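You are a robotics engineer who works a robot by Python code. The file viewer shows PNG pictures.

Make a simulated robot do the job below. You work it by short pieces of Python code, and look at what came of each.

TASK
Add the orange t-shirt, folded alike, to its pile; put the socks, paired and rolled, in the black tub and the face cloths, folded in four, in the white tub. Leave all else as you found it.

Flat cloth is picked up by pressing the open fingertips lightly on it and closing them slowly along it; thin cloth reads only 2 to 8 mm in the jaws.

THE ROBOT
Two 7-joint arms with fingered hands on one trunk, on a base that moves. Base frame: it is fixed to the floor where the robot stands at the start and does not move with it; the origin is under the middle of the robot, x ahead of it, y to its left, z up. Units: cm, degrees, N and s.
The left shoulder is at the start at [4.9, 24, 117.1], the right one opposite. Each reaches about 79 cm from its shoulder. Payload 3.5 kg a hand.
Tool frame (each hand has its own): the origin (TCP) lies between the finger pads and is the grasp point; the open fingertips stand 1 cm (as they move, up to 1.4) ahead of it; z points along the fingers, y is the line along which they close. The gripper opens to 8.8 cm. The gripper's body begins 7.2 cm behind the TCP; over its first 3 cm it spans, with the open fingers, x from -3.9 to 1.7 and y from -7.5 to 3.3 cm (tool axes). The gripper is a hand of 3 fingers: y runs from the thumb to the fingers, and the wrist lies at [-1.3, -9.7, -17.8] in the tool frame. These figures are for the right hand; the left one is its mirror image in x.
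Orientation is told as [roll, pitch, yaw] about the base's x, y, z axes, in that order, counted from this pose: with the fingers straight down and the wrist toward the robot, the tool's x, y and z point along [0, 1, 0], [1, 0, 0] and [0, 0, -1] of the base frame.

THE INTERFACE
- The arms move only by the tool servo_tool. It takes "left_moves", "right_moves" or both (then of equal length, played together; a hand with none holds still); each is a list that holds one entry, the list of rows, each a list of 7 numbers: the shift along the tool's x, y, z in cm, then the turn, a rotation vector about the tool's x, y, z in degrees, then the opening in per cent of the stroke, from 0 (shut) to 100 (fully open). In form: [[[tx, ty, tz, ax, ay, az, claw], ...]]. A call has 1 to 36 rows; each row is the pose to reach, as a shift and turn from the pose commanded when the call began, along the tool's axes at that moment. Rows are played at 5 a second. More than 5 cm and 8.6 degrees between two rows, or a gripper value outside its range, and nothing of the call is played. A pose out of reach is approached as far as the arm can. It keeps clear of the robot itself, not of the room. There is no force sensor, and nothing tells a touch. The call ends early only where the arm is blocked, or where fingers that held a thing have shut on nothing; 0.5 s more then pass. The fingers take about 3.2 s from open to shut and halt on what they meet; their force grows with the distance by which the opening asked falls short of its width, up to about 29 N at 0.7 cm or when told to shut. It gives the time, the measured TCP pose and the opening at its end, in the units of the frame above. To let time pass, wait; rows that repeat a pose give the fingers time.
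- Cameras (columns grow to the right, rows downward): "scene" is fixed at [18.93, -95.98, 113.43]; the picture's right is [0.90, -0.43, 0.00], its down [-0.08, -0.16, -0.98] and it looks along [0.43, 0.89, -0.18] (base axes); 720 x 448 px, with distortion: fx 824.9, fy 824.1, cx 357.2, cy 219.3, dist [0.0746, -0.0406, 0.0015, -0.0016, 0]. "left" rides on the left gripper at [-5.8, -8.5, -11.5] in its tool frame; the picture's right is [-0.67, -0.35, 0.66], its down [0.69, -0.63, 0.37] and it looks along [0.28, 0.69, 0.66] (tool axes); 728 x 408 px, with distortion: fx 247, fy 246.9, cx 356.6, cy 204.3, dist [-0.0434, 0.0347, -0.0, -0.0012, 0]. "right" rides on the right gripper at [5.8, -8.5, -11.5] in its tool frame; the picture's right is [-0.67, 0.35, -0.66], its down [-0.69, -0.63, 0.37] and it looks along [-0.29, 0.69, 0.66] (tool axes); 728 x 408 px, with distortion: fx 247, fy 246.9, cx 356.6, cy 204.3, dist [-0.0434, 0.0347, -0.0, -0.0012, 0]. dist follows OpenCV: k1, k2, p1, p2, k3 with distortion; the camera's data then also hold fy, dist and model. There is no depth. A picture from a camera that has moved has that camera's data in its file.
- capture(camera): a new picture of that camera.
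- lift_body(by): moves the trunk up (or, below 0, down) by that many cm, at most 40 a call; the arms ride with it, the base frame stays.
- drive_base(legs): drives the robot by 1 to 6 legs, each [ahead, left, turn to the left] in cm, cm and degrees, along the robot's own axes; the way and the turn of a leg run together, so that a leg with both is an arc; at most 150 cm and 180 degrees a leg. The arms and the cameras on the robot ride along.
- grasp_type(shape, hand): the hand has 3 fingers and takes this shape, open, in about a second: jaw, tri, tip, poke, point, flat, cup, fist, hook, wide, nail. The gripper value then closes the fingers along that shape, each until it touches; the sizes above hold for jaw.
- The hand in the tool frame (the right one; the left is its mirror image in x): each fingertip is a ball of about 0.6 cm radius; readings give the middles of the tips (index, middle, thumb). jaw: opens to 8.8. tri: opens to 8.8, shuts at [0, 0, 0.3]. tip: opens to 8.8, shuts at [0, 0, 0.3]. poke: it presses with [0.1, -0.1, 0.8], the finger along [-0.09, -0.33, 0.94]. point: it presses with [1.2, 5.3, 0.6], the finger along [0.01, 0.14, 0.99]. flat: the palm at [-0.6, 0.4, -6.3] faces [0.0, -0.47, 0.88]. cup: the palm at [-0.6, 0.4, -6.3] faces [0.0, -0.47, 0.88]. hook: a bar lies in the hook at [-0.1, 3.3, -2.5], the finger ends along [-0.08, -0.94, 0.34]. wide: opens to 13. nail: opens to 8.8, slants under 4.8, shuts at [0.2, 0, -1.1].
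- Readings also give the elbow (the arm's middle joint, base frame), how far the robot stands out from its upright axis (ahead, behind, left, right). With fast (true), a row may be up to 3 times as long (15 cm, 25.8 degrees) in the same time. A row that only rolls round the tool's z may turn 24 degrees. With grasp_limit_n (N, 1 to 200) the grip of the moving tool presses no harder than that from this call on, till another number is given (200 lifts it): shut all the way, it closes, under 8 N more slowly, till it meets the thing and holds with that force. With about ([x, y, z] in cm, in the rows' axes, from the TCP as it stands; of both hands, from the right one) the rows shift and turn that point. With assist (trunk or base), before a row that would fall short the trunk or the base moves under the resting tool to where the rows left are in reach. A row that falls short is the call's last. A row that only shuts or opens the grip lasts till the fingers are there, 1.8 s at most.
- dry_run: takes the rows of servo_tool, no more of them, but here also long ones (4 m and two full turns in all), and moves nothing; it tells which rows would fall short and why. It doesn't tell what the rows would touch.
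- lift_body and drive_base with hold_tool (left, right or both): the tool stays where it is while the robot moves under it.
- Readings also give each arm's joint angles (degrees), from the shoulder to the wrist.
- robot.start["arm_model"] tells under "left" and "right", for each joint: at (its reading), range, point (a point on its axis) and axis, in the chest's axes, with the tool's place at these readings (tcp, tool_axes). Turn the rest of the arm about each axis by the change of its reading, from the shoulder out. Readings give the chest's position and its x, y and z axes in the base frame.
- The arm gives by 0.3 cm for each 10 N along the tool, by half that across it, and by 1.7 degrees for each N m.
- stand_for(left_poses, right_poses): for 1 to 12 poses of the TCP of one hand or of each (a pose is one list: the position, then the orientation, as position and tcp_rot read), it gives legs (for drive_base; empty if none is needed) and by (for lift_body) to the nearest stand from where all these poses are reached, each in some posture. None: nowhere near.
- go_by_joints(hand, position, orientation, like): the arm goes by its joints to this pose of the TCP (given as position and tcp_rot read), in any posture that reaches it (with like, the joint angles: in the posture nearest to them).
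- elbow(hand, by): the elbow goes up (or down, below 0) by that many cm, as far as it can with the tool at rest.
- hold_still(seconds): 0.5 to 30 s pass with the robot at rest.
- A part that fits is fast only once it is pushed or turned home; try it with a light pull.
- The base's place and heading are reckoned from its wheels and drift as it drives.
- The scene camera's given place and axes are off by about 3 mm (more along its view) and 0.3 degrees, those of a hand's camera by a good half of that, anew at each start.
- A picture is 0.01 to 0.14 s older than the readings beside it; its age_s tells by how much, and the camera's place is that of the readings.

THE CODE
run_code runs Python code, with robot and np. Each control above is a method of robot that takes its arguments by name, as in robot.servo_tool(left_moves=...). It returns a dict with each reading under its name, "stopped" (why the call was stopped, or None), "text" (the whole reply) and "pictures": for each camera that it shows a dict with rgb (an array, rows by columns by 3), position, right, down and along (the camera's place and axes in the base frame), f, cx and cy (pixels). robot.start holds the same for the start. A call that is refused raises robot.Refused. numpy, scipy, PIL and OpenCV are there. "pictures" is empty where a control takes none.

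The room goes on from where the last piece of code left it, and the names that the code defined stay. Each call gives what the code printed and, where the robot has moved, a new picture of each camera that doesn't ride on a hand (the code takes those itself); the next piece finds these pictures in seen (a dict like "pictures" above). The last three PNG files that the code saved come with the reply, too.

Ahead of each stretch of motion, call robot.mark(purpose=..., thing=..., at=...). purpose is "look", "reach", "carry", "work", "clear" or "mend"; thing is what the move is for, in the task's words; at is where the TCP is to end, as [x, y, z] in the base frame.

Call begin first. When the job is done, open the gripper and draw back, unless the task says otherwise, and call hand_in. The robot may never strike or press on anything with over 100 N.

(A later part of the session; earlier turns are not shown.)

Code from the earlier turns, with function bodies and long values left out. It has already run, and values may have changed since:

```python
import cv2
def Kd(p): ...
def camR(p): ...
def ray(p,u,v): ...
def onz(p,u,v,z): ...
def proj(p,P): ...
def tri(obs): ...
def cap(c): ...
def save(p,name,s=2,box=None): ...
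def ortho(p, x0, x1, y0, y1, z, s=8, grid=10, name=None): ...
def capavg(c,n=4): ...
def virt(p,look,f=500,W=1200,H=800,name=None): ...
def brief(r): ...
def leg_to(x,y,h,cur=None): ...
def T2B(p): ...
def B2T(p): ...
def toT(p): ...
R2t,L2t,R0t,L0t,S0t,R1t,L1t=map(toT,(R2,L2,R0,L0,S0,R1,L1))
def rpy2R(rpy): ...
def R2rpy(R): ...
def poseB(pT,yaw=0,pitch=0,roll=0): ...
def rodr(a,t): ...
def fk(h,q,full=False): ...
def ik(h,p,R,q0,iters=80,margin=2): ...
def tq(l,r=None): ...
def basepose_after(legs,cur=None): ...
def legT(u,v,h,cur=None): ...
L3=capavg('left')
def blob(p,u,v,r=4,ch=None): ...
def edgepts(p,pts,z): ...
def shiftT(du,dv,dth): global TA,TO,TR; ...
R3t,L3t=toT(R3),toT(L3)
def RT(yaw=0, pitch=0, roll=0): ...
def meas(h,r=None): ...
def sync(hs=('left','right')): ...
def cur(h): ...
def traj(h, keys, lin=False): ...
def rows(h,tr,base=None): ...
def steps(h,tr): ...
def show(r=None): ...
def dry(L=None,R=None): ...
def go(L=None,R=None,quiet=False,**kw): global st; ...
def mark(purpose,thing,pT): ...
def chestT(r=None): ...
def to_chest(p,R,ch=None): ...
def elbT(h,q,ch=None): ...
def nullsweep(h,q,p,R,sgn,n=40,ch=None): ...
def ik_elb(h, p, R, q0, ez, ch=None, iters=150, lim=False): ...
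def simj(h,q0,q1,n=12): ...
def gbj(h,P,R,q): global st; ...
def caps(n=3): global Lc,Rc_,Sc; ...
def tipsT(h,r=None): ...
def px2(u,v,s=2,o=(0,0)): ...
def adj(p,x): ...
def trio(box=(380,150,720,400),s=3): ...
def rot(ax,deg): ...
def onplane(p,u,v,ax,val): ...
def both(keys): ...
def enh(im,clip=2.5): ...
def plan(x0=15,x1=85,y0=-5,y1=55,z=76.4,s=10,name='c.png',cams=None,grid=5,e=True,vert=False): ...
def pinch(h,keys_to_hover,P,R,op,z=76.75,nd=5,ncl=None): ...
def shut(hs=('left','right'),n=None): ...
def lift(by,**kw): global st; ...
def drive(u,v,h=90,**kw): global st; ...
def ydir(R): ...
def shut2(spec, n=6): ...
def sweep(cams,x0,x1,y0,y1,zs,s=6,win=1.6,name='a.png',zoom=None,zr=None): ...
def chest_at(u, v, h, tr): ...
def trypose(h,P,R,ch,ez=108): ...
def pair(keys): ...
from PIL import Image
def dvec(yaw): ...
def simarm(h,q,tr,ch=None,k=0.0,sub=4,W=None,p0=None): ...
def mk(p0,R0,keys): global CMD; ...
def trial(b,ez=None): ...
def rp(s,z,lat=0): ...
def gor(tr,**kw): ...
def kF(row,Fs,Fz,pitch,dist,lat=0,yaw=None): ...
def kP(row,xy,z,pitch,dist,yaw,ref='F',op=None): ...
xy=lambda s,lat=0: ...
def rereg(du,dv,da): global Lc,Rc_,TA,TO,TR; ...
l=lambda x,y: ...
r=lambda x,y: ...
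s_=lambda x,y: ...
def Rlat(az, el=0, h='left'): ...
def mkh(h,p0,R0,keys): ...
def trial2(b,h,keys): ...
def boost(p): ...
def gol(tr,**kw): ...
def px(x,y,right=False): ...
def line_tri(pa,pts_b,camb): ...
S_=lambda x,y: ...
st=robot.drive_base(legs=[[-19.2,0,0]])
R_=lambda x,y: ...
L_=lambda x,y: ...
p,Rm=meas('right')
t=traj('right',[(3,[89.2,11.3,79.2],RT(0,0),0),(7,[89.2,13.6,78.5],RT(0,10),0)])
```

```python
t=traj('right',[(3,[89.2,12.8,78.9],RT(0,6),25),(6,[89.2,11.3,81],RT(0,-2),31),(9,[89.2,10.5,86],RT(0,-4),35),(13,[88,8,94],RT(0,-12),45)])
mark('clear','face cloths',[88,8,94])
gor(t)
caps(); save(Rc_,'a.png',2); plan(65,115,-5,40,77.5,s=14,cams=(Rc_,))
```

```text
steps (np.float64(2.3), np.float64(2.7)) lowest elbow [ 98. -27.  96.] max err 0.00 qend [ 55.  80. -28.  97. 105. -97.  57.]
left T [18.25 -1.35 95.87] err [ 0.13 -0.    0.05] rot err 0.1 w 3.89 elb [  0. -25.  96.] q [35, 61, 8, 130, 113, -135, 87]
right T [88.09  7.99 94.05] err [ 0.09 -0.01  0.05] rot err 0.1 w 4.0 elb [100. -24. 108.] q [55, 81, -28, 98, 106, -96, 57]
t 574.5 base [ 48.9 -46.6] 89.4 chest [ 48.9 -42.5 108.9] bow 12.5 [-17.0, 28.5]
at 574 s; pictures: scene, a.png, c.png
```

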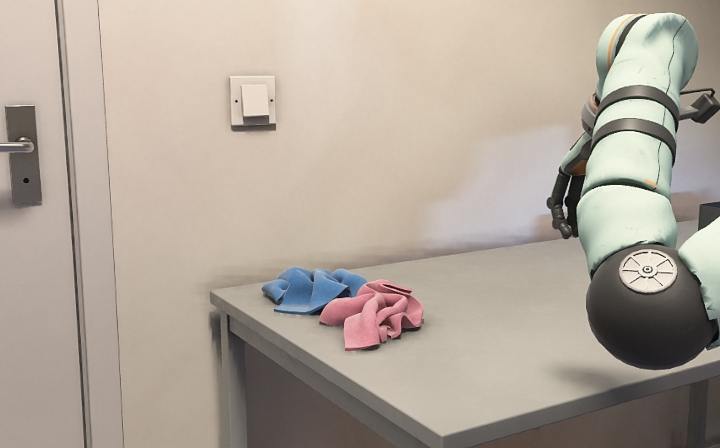

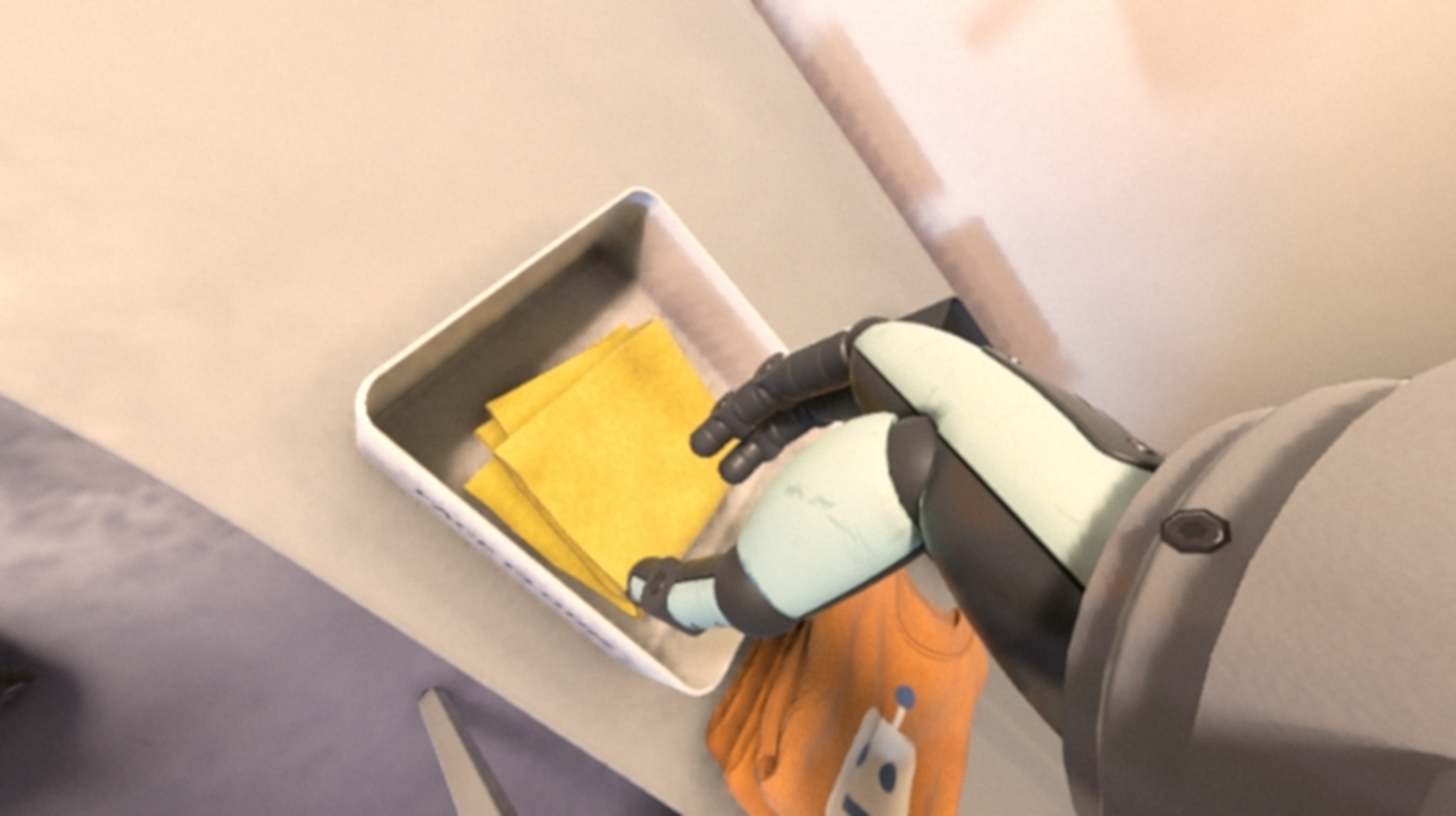

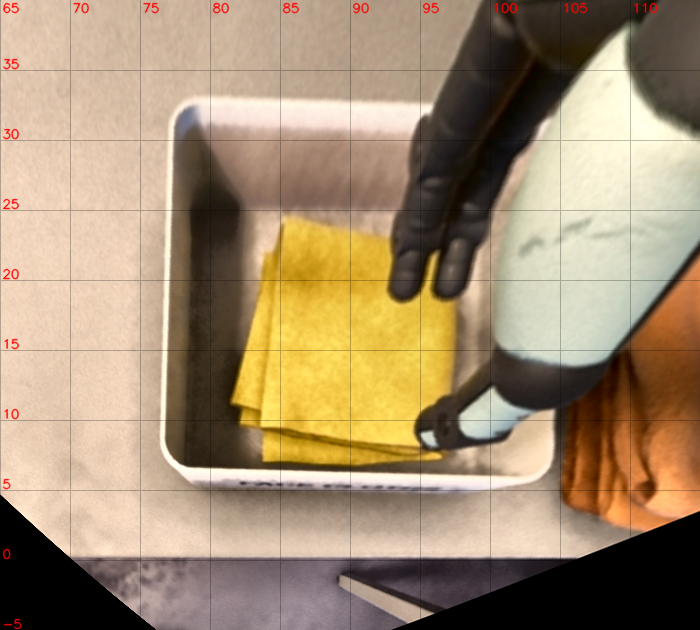

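```python
R=traj('right',[(3,[84,7,97],RT(6,-8),45),(14,[47,12,93],RT(62,0),45)])
L=traj('left',[(14,[4.5,1.5,90],RT(-12,-6),45)])
for h,t in (('left',L),('right',R)):
    o=simarm(h,st[h+'_joint angles'],t)
    for x in o[1::3]: print(h,x[0].round(0),x[1].round(0),round(x[2],2),x[3].round(0))
q=dry(L,R)
if 'every row is in reach' in q['text']:
    mark('reach','face cloths',[4.5,19,90])
    if go(L,R):
        drive(48.7,-29,89.5); show()
        caps(6); trio((230,240,470,380),4)
```

```text
left [  32.   57.   12.  127.  111. -136.   79.] [  1. -26.  94.] 0.0 [ 14.  -9. 114.]
left [  29.   53.   18.  123.  109. -137.   70.] [  2. -26.  92.] 0.0 [ 11.  -8. 112.]
left [  28.   49.   22.  119.  107. -138.   61.] [  3. -27.  91.] 0.0 [  8.  -7. 111.]
left [  28.   46.   26.  113.  105. -138.   51.] [  4. -27.  89.] 0.0 [  5.  -7. 110.]
left [  29.   43.   30.  107.  102. -138.   42.] [  5. -26.  89.] 0.0 [  2.  -6. 109.]
right [ 57.  82. -27. 103. 107. -96.  58.] [100. -24. 108.] 0.0 [ 87.   1. 116.]
right [ 59.  77. -27. 107. 107. -96.  53.] [ 99. -22. 107.] 0.0 [ 83.   0. 116.]
right [ 65.  66. -30. 107. 106. -96.  47.] [ 96. -18. 105.] 0.0 [ 77.   2. 115.]
right [ 72.  50. -35. 101. 102. -96.  39.] [ 89. -12. 102.] 0.0 [ 68.   4. 114.]
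right [ 79.  27. -40.  81.  95. -91.  22.] [ 77.  -8. 101.] 0.0 [ 56.   9. 111.]
left (np.float64(1.1), np.float64(0.5)) 14
right (np.float64(5.0), np.float64(5.1)) 14
every row is in reach
left fingertips at the last pose, as now bent (base frame): [[70.3, -21.6, 89.5], [68.8, -21.2, 89.5], [68.9, -26.5, 90.2]]
right fingertips at the last pose, as now bent (base frame): [[108.8, -11.3, 92.8], [109.5, -10.0, 92.8], [113.8, -13.2, 92.8]]
Traceback (most recent call last):
  File "code191", line 9, in <module>
    if go(L,R):
       ~~^^^^^
  File "code14", line 63, in go
    st=robot.servo_tool(**a,**kw)
Refused: row 14 steps farther than a row can; nothing moved
at 574 s; pictures: scene
```

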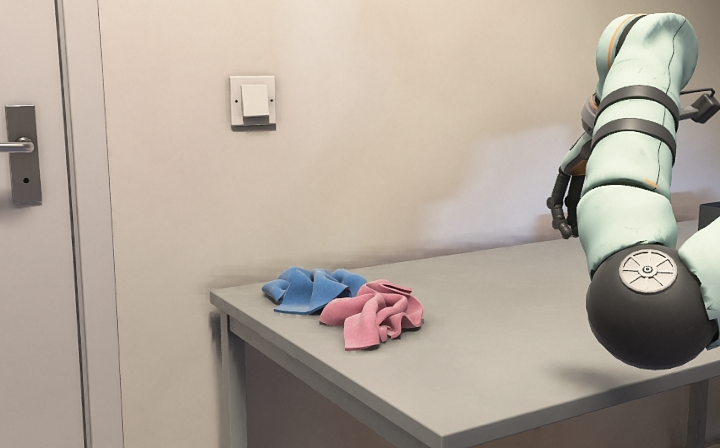

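```python
R=traj('right',[(3,[84,7,97],RT(6,-8),45),(12,[57,11,95],RT(48,-2),45),(17,[47,12,93],RT(62,0),45)])
L=traj('left',[(17,[4.5,1.5,90],RT(-12,-6),45)])
print(steps('right',R))
if go(L,R):
    drive(48.7,-29,89.5); show()
    caps(6); trio((230,240,470,380),4)
```

```text
(np.float64(3.5), np.float64(4.7))
left T [ 4.6   1.53 90.11] err [0.1  0.03 0.11] rot err 0.3 w 3.89 elb [  4. -27.  89.] q [28, 44, 30, 108, 103, -138, 43]
right T [47.   11.94 93.08] err [-0.   -0.06  0.08] rot err 0.3 w 4.0 elb [ 77.  -8. 101.] q [79, 28, -40, 83, 95, -92, 23]
t 579.0 base [ 48.9 -46.6] 89.4 chest [ 48.7 -42.5 108.9] bow 12.5 [-17.0, 28.5]
left T [ 4.75 19.36 90.13] err [0. 0. 0.] rot err 0.0 w 3.89 elb [ 4. -9. 89.] q [28, 44, 30, 108, 103, -138, 43]
right T [47.22 29.58 93.07] err [0. 0. 0.] rot err 0.0 w 4.0 elb [ 77.   9. 101.] q [79, 28, -40, 83, 95, -92, 23]
t 581.2 base [ 48.8 -28.4] 89.0 chest [ 48.6 -24.9 108.9] bow 12.5 [-17.0, 28.5]
at 581 s; pictures: scene, a.png, b.png
```

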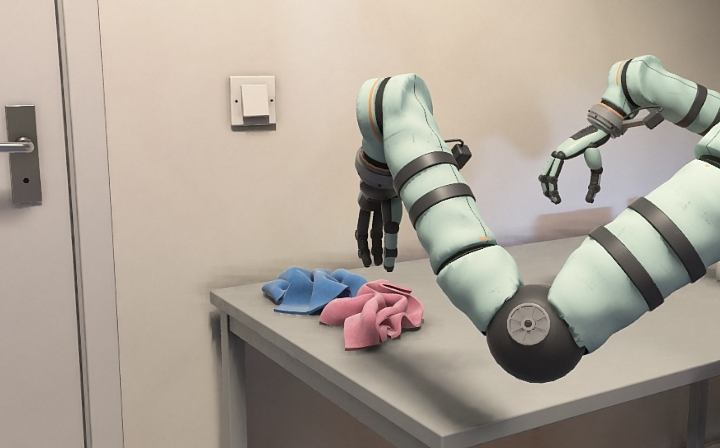

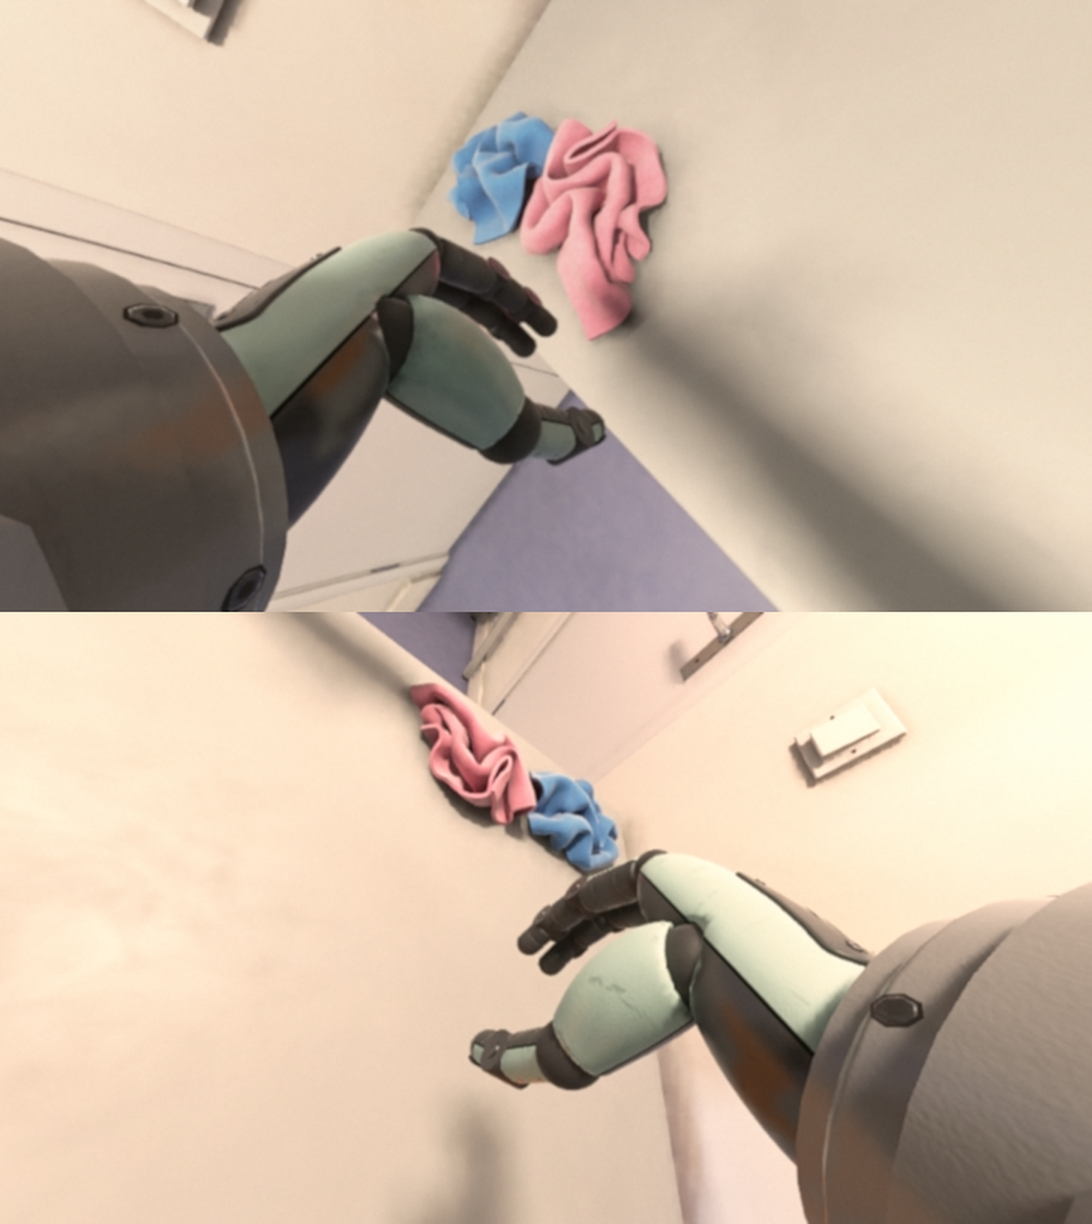

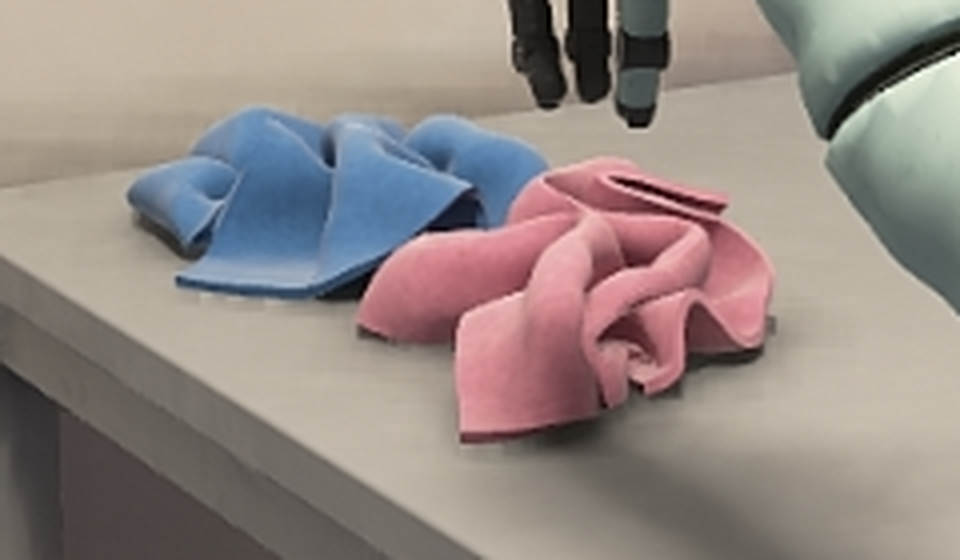

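```python
caps(12)
def sharp(p,box,s,name):
    im=Image.fromarray(p['rgb']).crop(box); im=im.resize((im.width*s,im.height*s),Image.LANCZOS)
    a=np.array(im).astype(np.float32); b=cv2.GaussianBlur(a,(0,0),s*1.2); a=np.clip(a+1.0*(a-b),0,255)
    Image.fromarray(a.astype(np.uint8)).save(name)
sharp(Lc,(330,65,460,235),7,'a.png'); sharp(Rc_,(260,35,375,155),9,'b.png'); sharp(Sc,(310,270,435,360),9,'c.png')
```

```text
at 581 s; pictures: a.png, b.png, c.png
```

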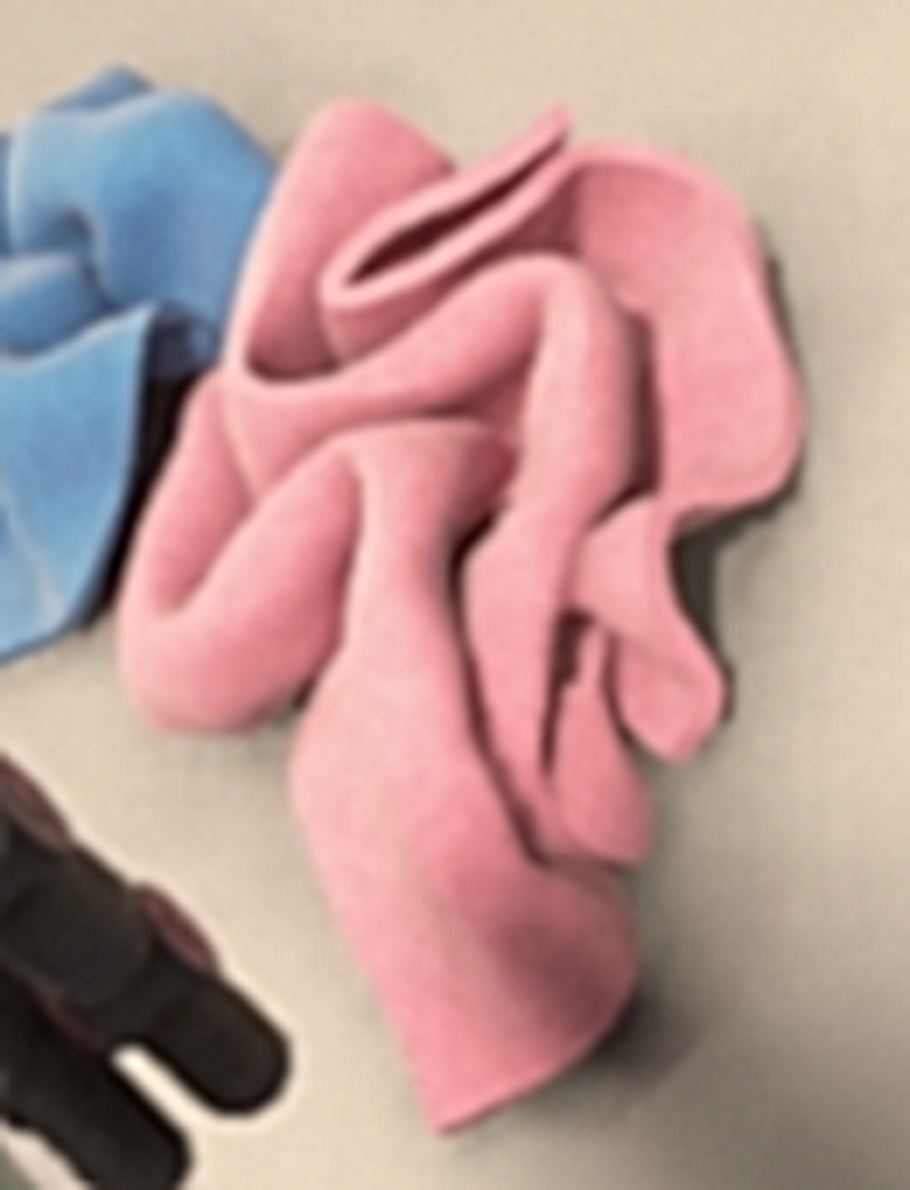

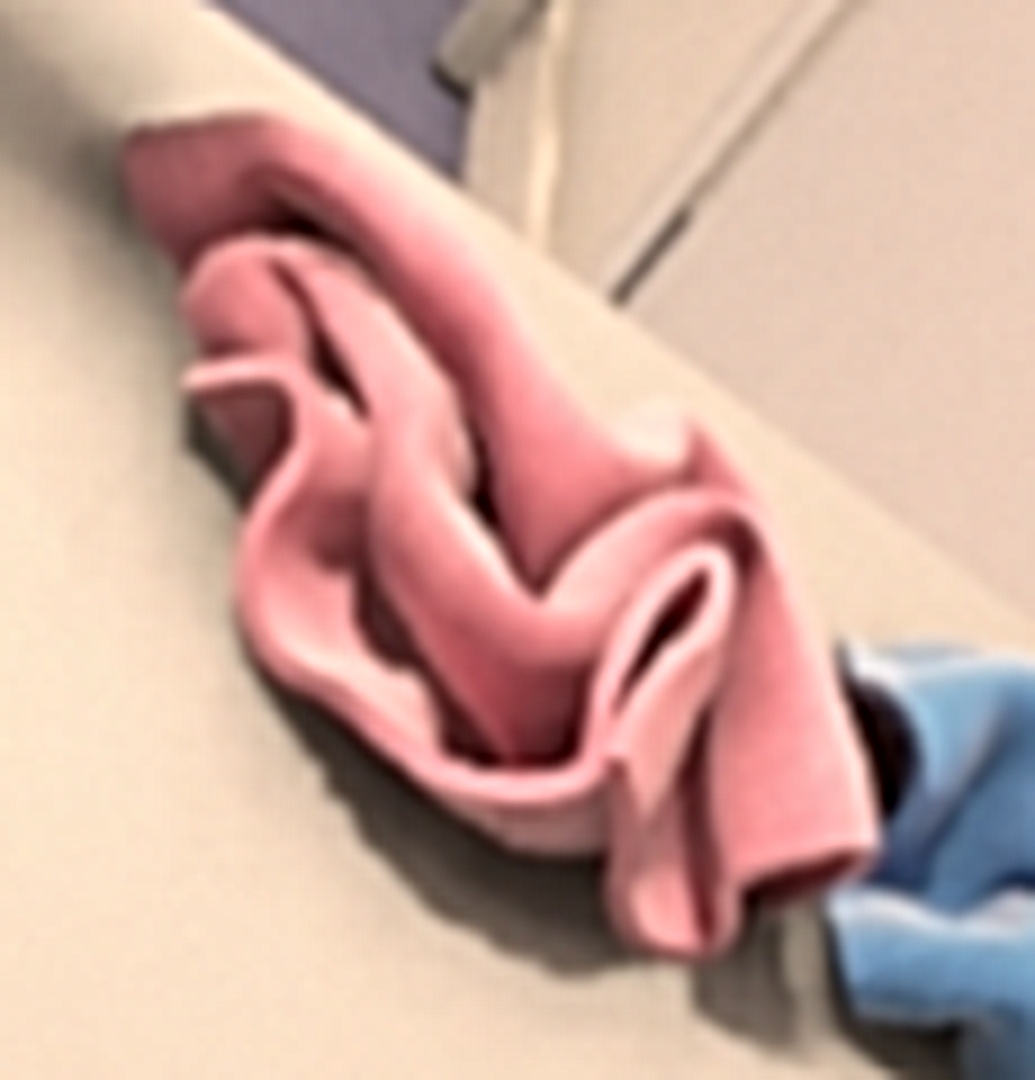

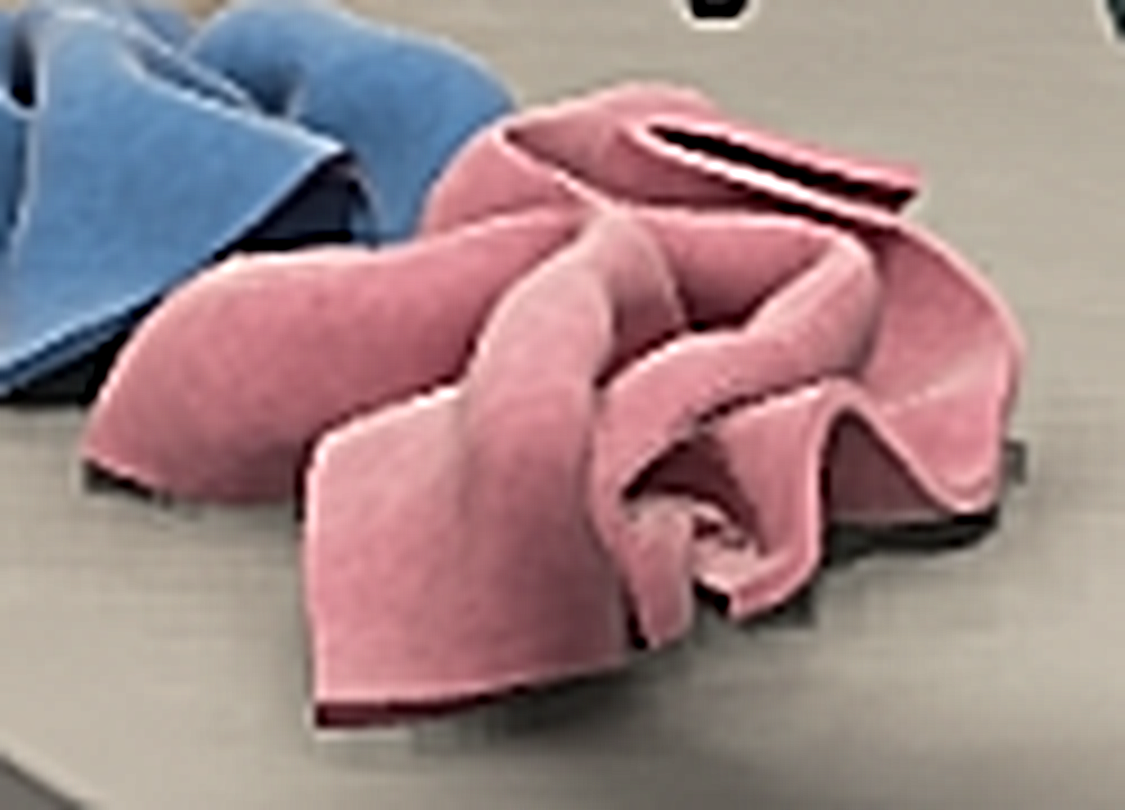

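```python
L_=lambda x,y:(Lc,330+x/7,65+y/7); R_=lambda x,y:(Rc_,260+x/9,35+y/9); S_=lambda x,y:(Sc,310+x/9,270+y/9)
pts=dict(P1=[L_(680,760),R_(185,382),S_(735,608)],w1=[L_(720,690),R_(285,372),S_(812,560)],hump=[L_(665,530),R_(300,440),S_(840,395)],w2=[L_(795,450),R_(245,600),S_(975,505)],
 w3=[L_(735,215),R_(450,780),S_(1020,360)],w4=[L_(575,160),R_(595,765),S_(895,215)],loop=[L_(330,290),R_(715,555),S_(632,130)],P2=[L_(565,110),R_(620,765),S_(915,178)],P0=[L_(440,1128),R_(125,150),S_(318,712)])
Q={}
for k,v in pts.items():
    P,e=tri(v); Q[k]=P; print(k,P.round(1),e, 'LS',tri([v[0],v[2]])[0].round(1),'LR',tri(v[:2])[0].round(1))
ks=list(pts)[:-1]; print(sum(np.linalg.norm(Q[a]-Q[b]) for a,b in zip(ks,ks[1:])))
```

```text
P1 [12.5 28.4 76.1] [0.05 0.04 0.02] LS [12.5 28.5 76. ] LR [12.5 28.4 76.1]
w1 [13.6 28.7 77.2] [0.64 1.28 0.67] LS [13.8 28.3 76.7] LR [13.6 28.7 77.6]
hump [15.5 29.9 78.6] [0.08 0.06 0.11] LS [15.3 29.7 78.7] LR [15.4 29.9 78.4]
w2 [18.1 30.  76.6] [0.07 0.19 0.19] LS [18.3 30.2 76.3] LR [18.1 30.  76.7]
w3 [21.3 33.5 77.7] [0.16 0.53 0.38] LS [21.6 33.6 77.3] LR [21.2 33.5 78. ]
w4 [20.6 35.8 79.5] [0.09 0.14 0.08] LS [20.7 35.9 79.4] LR [20.6 35.8 79.6]
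loop [16.  36.9 81.5] [0.13 0.16 0.22] LS [16.3 37.4 81.2] LR [16.  36.9 81.7]
P2 [21.1 36.  80.2] [0.08 0.14 0.16] LS [21.3 36.3 79.9] LR [21.1 35.9 80.3]
P0 [ 4.8 27.5 75.6] [0.72 1.25 0.56] LS [ 4.7 28.1 75.9] LR [ 5.  27.4 75.4]
25.913249866836527
at 581 s; pictures: none, as the robot has not moved
```

```python
def simdrive(h,b1,n=12,hold=True):
    c0,R0=chestT(); q=np.array(st[h+'_joint angles'],float); p,Rm=cur(h)
    b0=np.r_[B2T(np.r_[st['robot x, y, heading'][:2],0])[:2]]
    for i in range(1,n+1):
        f=i/n; d=np.r_[(np.array(b1[:2])-b0)*f,0]
        ch=(c0+d,R0)
        q,e,err,w=simarm(h,q,[(p,Rm,0)],ch)[0]
    return q,ch,e,err
def simfrom(h,q,ch,keys):
    c,Rc=ch; a,B=fk(h,q); t=mkh(h,c+Rc@a,Rc@B,keys); o=simarm(h,q,t,ch)
    for k in keys:
        qq,e,err,w=o[k[0]-1]; print('  ',h,k[0],qq.round(0).astype(int).tolist(),'elb',e.round(0),'wr',w.round(0),'err %.1f'%err)
for b in ((24,-24),(28,-24)):
    q,ch,e,err=simdrive('left',b); print(b,q.round(0),e.round(0),err)
    simfrom('left',q,ch,[(8,[12.5,24,84],RT(-10,0),40),(14,[12.7,28.8,76.9],RT(-10,0),40),(24,[4,22,86],RT(-10,0),0),(40,[14,22,109],RT(0,20),0)])
    q,ch,e,err=simdrive('right',b); print(b,q.round(0),e.round(0),err)
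    simfrom('right',q,ch,[(12,[24,33,88],RT(15,10),40),(18,[20,36.5,80],RT(10,10),40),(40,[39,22,109],RT(0,20),0)])
```

```text
(24, -24) [  42.   47.  -14.  137.  101. -139.   98.] [-19.   2.  91.] 7.021347864481958e-10
   left 8 [41, 29, -26, 126, 66, -127, 86] elb [-11.   2.  86.] wr [ 10.  15. 102.] err 0.0
   left 14 [40, 29, -31, 110, 50, -102, 71] elb [-11.   2.  85.] wr [10. 19. 95.] err 0.0
   left 24 [33, 45, -15, 134, 76, -120, 81] elb [-19.  -2.  89.] wr [  1.  13. 104.] err 0.0
   left 40 [95, 55, -43, 136, 114, -149, 145] elb [-14.  12. 113.] wr [ 13.   7. 122.] err 0.0
(24, -24) [ 56.  60. -21.  99. 117. -96.   6.] [ 70.   3. 100.] 5.837633038342987e-10
   right 12 [67, 27, -46, 102, 55, -100, 84] elb [54. 11. 95.] wr [ 28.  21. 104.] err 0.0
   right 18 [68, 17, -54, 82, 40, -86, 84] elb [49. 11. 93.] wr [23. 24. 96.] err 0.0
   right 40 [79, 52, -25, 138, 119, -161, 140] elb [ 64.  10. 107.] wr [ 40.   7. 122.] err 0.0
(28, -24) [  35.   48.   -4.  136.  102. -138.   88.] [-16.  -1.  91.] 2.3890214138933596e-09
   left 8 [35, 30, -18, 127, 67, -126, 77] elb [-8. -0. 85.] wr [ 10.  15. 102.] err 0.0
   left 14 [34, 29, -22, 112, 50, -102, 62] elb [-7. -1. 84.] wr [10. 19. 95.] err 0.0
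   left 24 [27, 44, -5, 133, 78, -118, 71] elb [-16.  -5.  88.] wr [  1.  13. 104.] err 0.0
   left 40 [87, 61, -34, 139, 112, -145, 136] elb [-14.  10. 111.] wr [ 13.   7. 122.] err 0.0
(28, -24) [ 59.  56. -25. 101. 113. -95.  11.] [ 72.   5. 100.] 3.325718437696752e-10
   right 12 [71, 21, -49, 97, 53, -101, 86] elb [54. 12. 95.] wr [ 28.  21. 104.] err 0.0
   right 18 [72, 11, -56, 75, 39, -85, 86] elb [49. 11. 94.] wr [23. 24. 96.] err 0.0
   right 40 [88, 49, -35, 136, 120, -161, 148] elb [ 65.  12. 109.] wr [ 40.   7. 122.] err 0.0
at 581 s; pictures: none, as the robot has not moved
```

```python
print('leg',onz(R0t,245,316,0).round(1))
ims=[ortho(p,-30,100,-90,30,0,s=4,grid=10) for p in (L1t,L3t)]
Image.fromarray(np.hstack(ims)).save('a.png')
Image.fromarray(np.vstack([L3['rgb'],L2t['rgb']])).save('b.png')
print(robot.start['stands out'])
```

```text
leg [1.2 4.2 0. ]
[53.0, 23.0, 35.0, 33.0]
at 581 s; pictures: a.png, b.png
```

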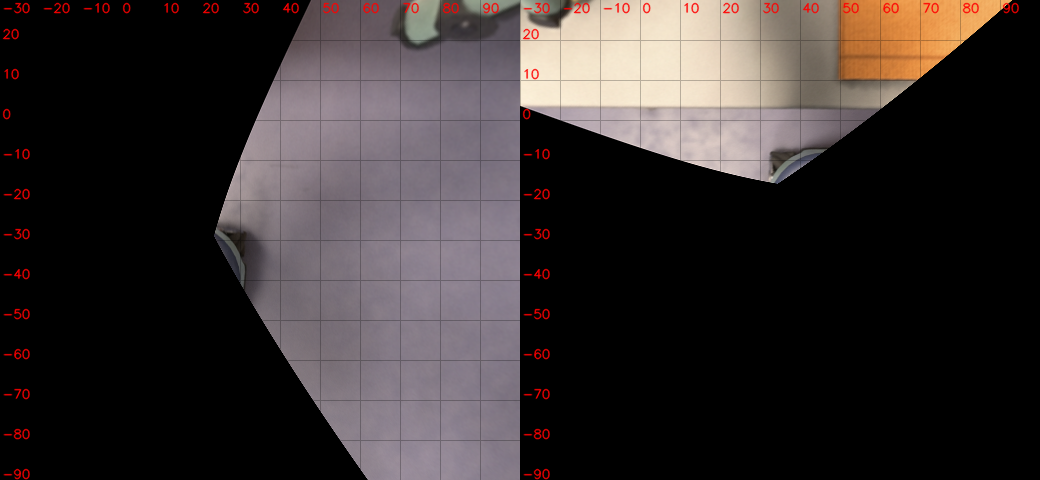

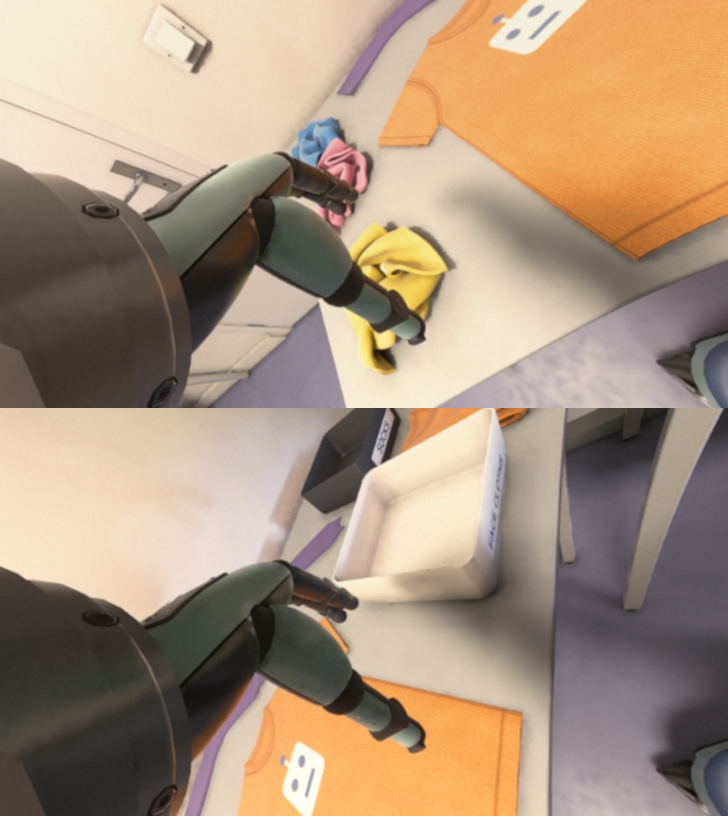

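```python
mark('reach','face cloths',[12.5,28.5,77])
drive(26,-24.5,89.5,hold_tool='both'); show()
L=traj('left',[(6,[11,23.5,83.5],RT(-10,0),35)])
R=traj('right',[(6,[40,31,91],RT(48,3),40)])
go(L,R)
caps(10); trio((230,240,470,380),4)
```

```text
left T [ 5.34 19.42 90.21] err [0. 0. 0.] rot err 0.0 w 3.89 elb [-17.   0.  91.] q [40, 47, -10, 135, 102, -138, 93]
right T [47.77 29.54 93.04] err [0. 0. 0.] rot err 0.0 w 4.0 elb [ 72.   4. 100.] q [57, 59, -23, 100, 116, -95, 8]
t 586.4 base [ 26.2 -24.9] 89.3 chest [ 26.3 -21.1 108.9] bow 12.4 [-17.0, 28.4]
left T [10.95 23.49 83.5 ] err [-0.05 -0.01  0.  ] rot err 0.3 w 3.11 elb [-10.  -2.  85.] q [35, 30, -18, 128, 65, -125, 76]
right T [39.94 30.96 90.99] err [-0.06 -0.04 -0.01] rot err 0.3 w 3.64 elb [68.  6. 98.] q [60, 50, -30, 105, 94, -88, 29]
t 588.0 base [ 26.2 -24.9] 89.3 chest [ 26.2 -21.1 108.9] bow 12.4 [-17.0, 28.4]
at 588 s; pictures: scene, a.png, b.png
```

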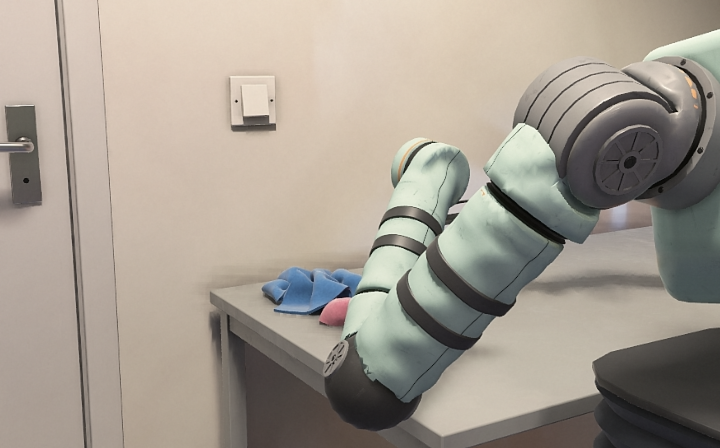

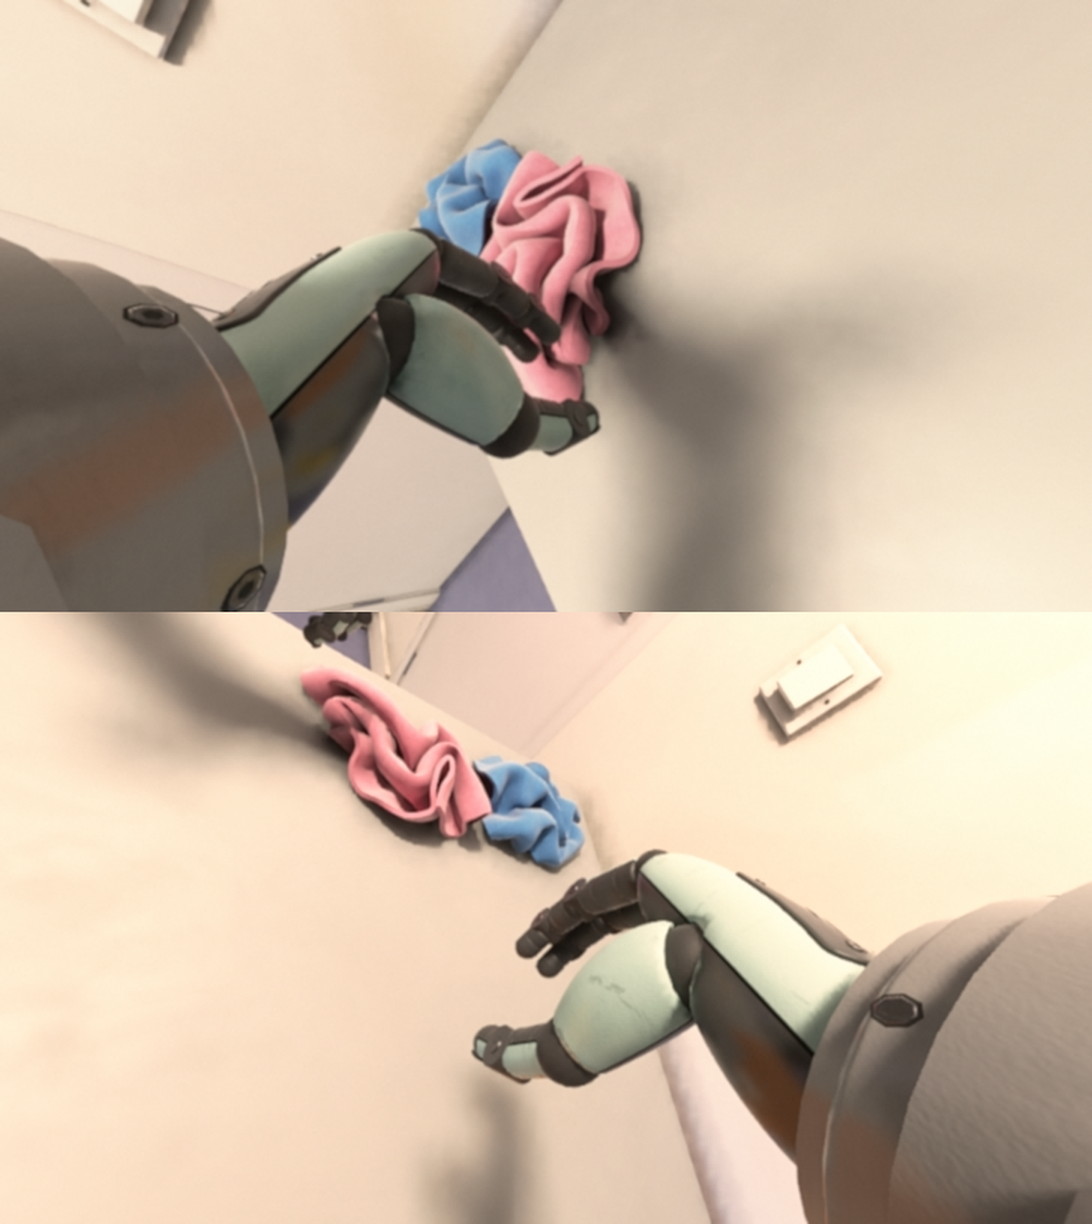

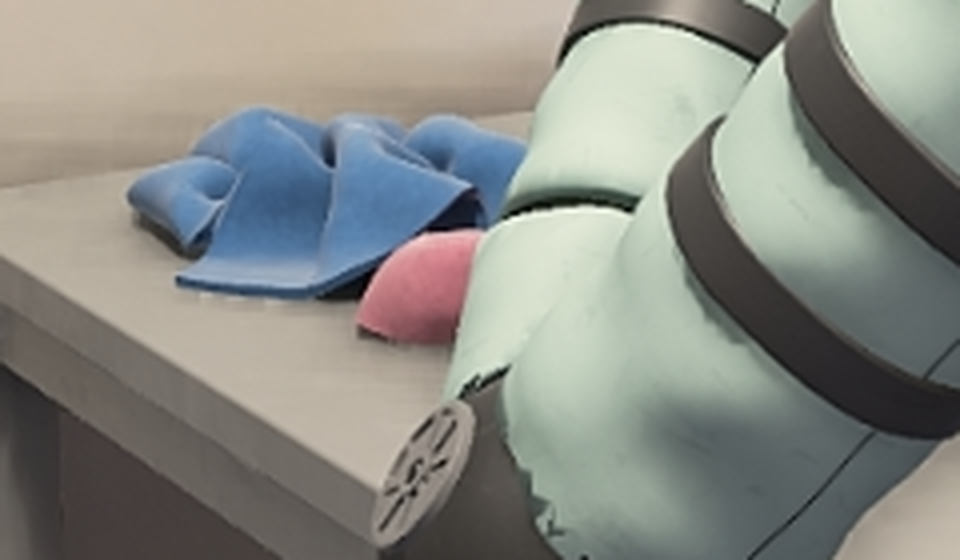

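```python
sharp(Lc,(320,90,440,260),7,'a.png'); sharp(Rc_,(195,25,340,160),8,'b.png')
print(Lc['position'].round(1),Rc_['position'].round(1))
for k in ('P1','hump','P2','loop','w4'): print(k,((proj(Lc,Q[k])-[320,90])*7).round(0),((proj(Rc_,Q[k])-[195,25])*8).round(0))
```

```text
[15.2 14.1 95. ] [ 42.9  20.6 102.2]
P1 [566. 940.] [190. 442.]
hump [539. 643.] [343. 507.]
P2 [474. 105.] [779. 850.]
loop [174. 323.] [835. 584.]
w4 [484. 162.] [749. 847.]
at 588 s; pictures: a.png, b.png
```

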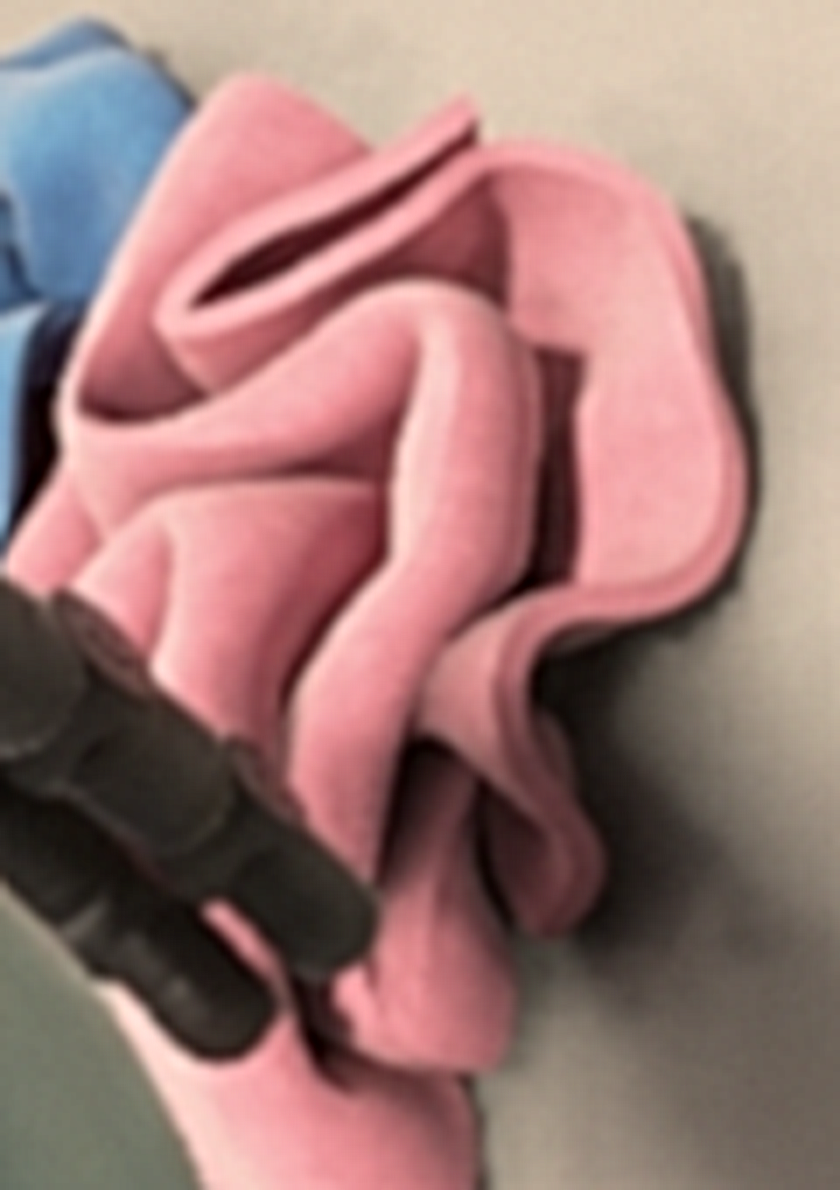

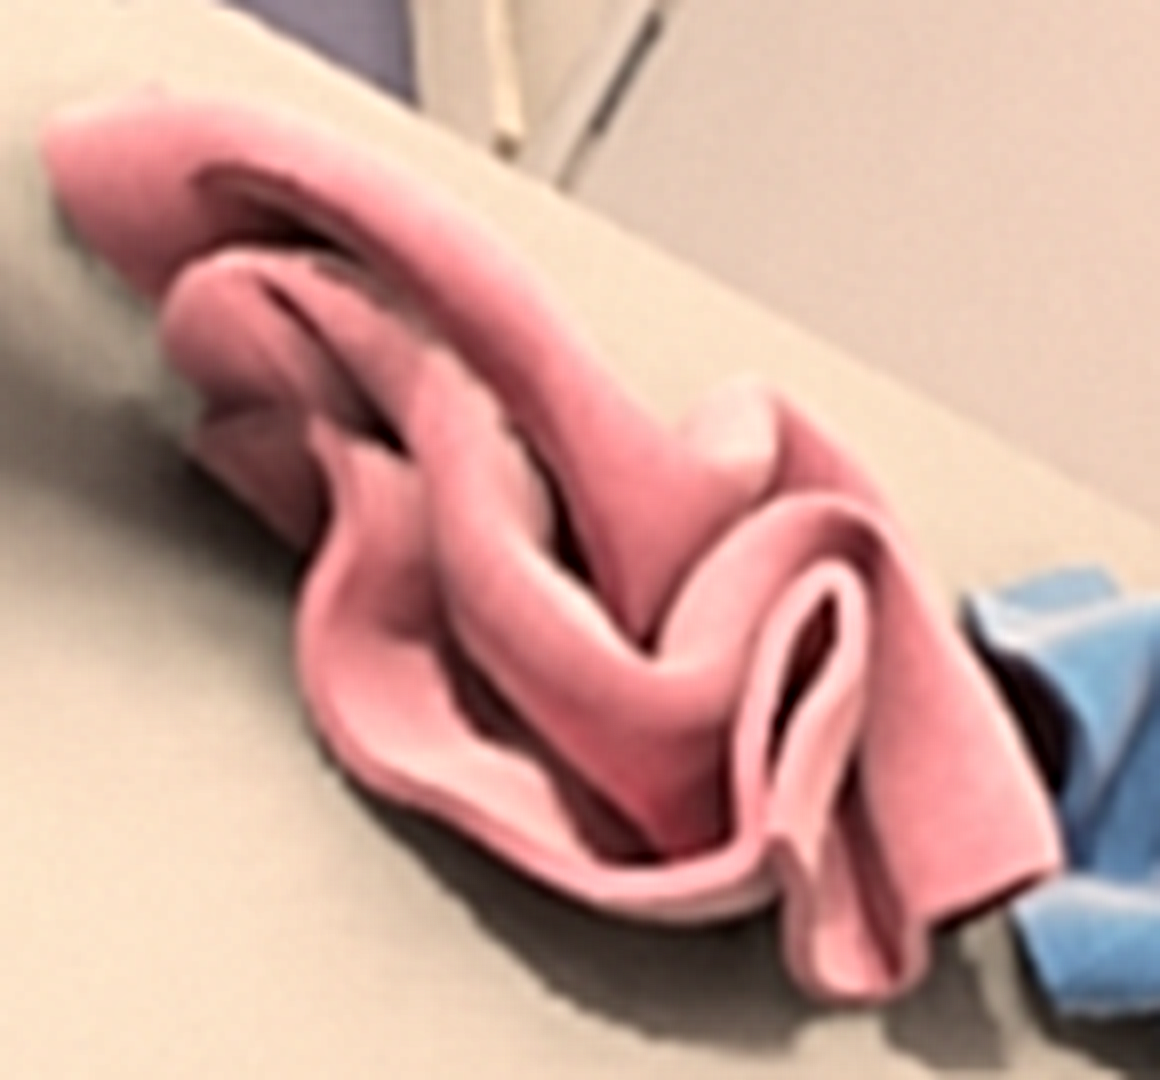

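```python
Y=-35
k0=kP(6,(12.8,28.6),3.2,36,7,Y,'T')
k1=kP(9,(12.95,29.0),0.8,36,7,Y,'T')
k2=kP(15,(10.8,23.8),0.8,36,7,Y,'T')
t=traj('left',[k0,k1,k2],lin=True)
o=simarm('left',st['left_joint angles'],t)
for x in o[2::3]: print(x[0].round(0),x[1].round(0),round(x[2],2),x[3].round(0))
q=dry(t,None)
```

```text
[ 27.  33. -19. 124.  46. -81.  46.] [-12.  -5.  84.] 0.0 [ 5. 14. 96.]
[ 25.  37. -22. 112.  42. -38.  18.] [-14.  -6.  85.] 0.0 [ 3. 17. 90.]
[ 25.  36. -24. 108.  40. -33.  15.] [-13.  -7.  84.] 0.0 [ 3. 17. 88.]
[ 20.  38. -22. 113.  40. -33.  15.] [-14.  -9.  84.] 0.0 [ 2. 14. 88.]
[ 15.  40. -21. 118.  39. -33.  16.] [-16. -12.  84.] 0.0 [ 1. 12. 88.]
left (np.float64(1.4), np.float64(7.3)) 15
every row is in reach
left fingertips at the last pose, as now bent (base frame): [[77.6, 2.1, 79.9], [76.5, 3.0, 79.9], [75.3, -0.5, 77.4]]
at 588 s; pictures: scene
```

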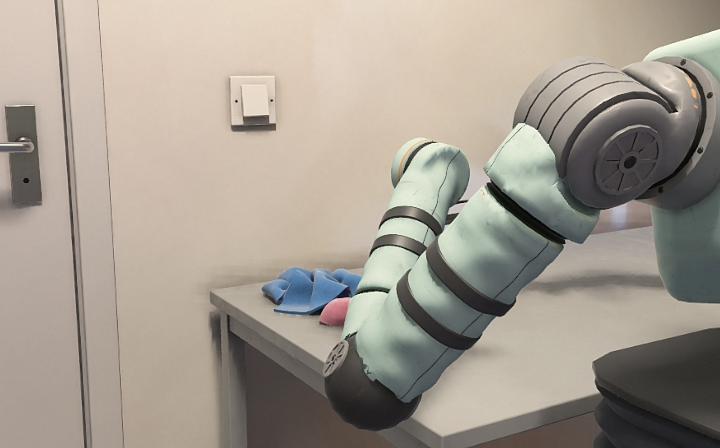

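```python
mark('work','face cloths',k2[1])
go(t[:9],None); print(tipsT('left').round(1))
caps(4); sharp(Lc,(300,140,480,310),5,'a.png')
go(t[9:],None); print(tipsT('left').round(1))
caps(6); sharp(Lc,(300,120,480,310),5,'b.png'); sharp(Rc_,(150,0,340,160),6,'c.png')
```

```text
left T [14.45 31.08 79.15] err [-0.03 -0.1   0.2 ] rot err 0.4 w 5.63 elb [-13.  -7.  84.] q [24, 36, -23, 109, 40, -34, 16]
right T [39.97 30.91 91.02] err [-0.03 -0.09  0.02] rot err 0.3 w 3.64 elb [68.  6. 98.] q [60, 50, -30, 105, 94, -87, 29]
t 590.3 base [ 26.2 -24.9] 89.3 chest [ 26.2 -21.2 109. ] bow 12.4 [-17.0, 28.4]
[[16.6 33.2 81. ]
 [15.3 34.1 80.9]
 [12.9 29.  76.9]]
left T [12.35 26.04 79.17] err [0.03 0.07 0.22] rot err 0.4 w 5.85 elb [-16. -12.  84.] q [15, 39, -21, 119, 38, -34, 17]
right T [39.98 30.93 91.  ] err [-0.02 -0.07  0.  ] rot err 0.3 w 3.64 elb [68.  6. 98.] q [60, 50, -30, 105, 94, -87, 29]
t 591.8 base [ 26.2 -24.9] 89.3 chest [ 26.2 -21.2 109. ] bow 12.4 [-17.0, 28.4]
[[14.5 28.2 81. ]
 [13.2 29.1 81. ]
 [10.8 23.8 76.9]]
at 592 s; pictures: scene, a.png, b.png, c.png
```

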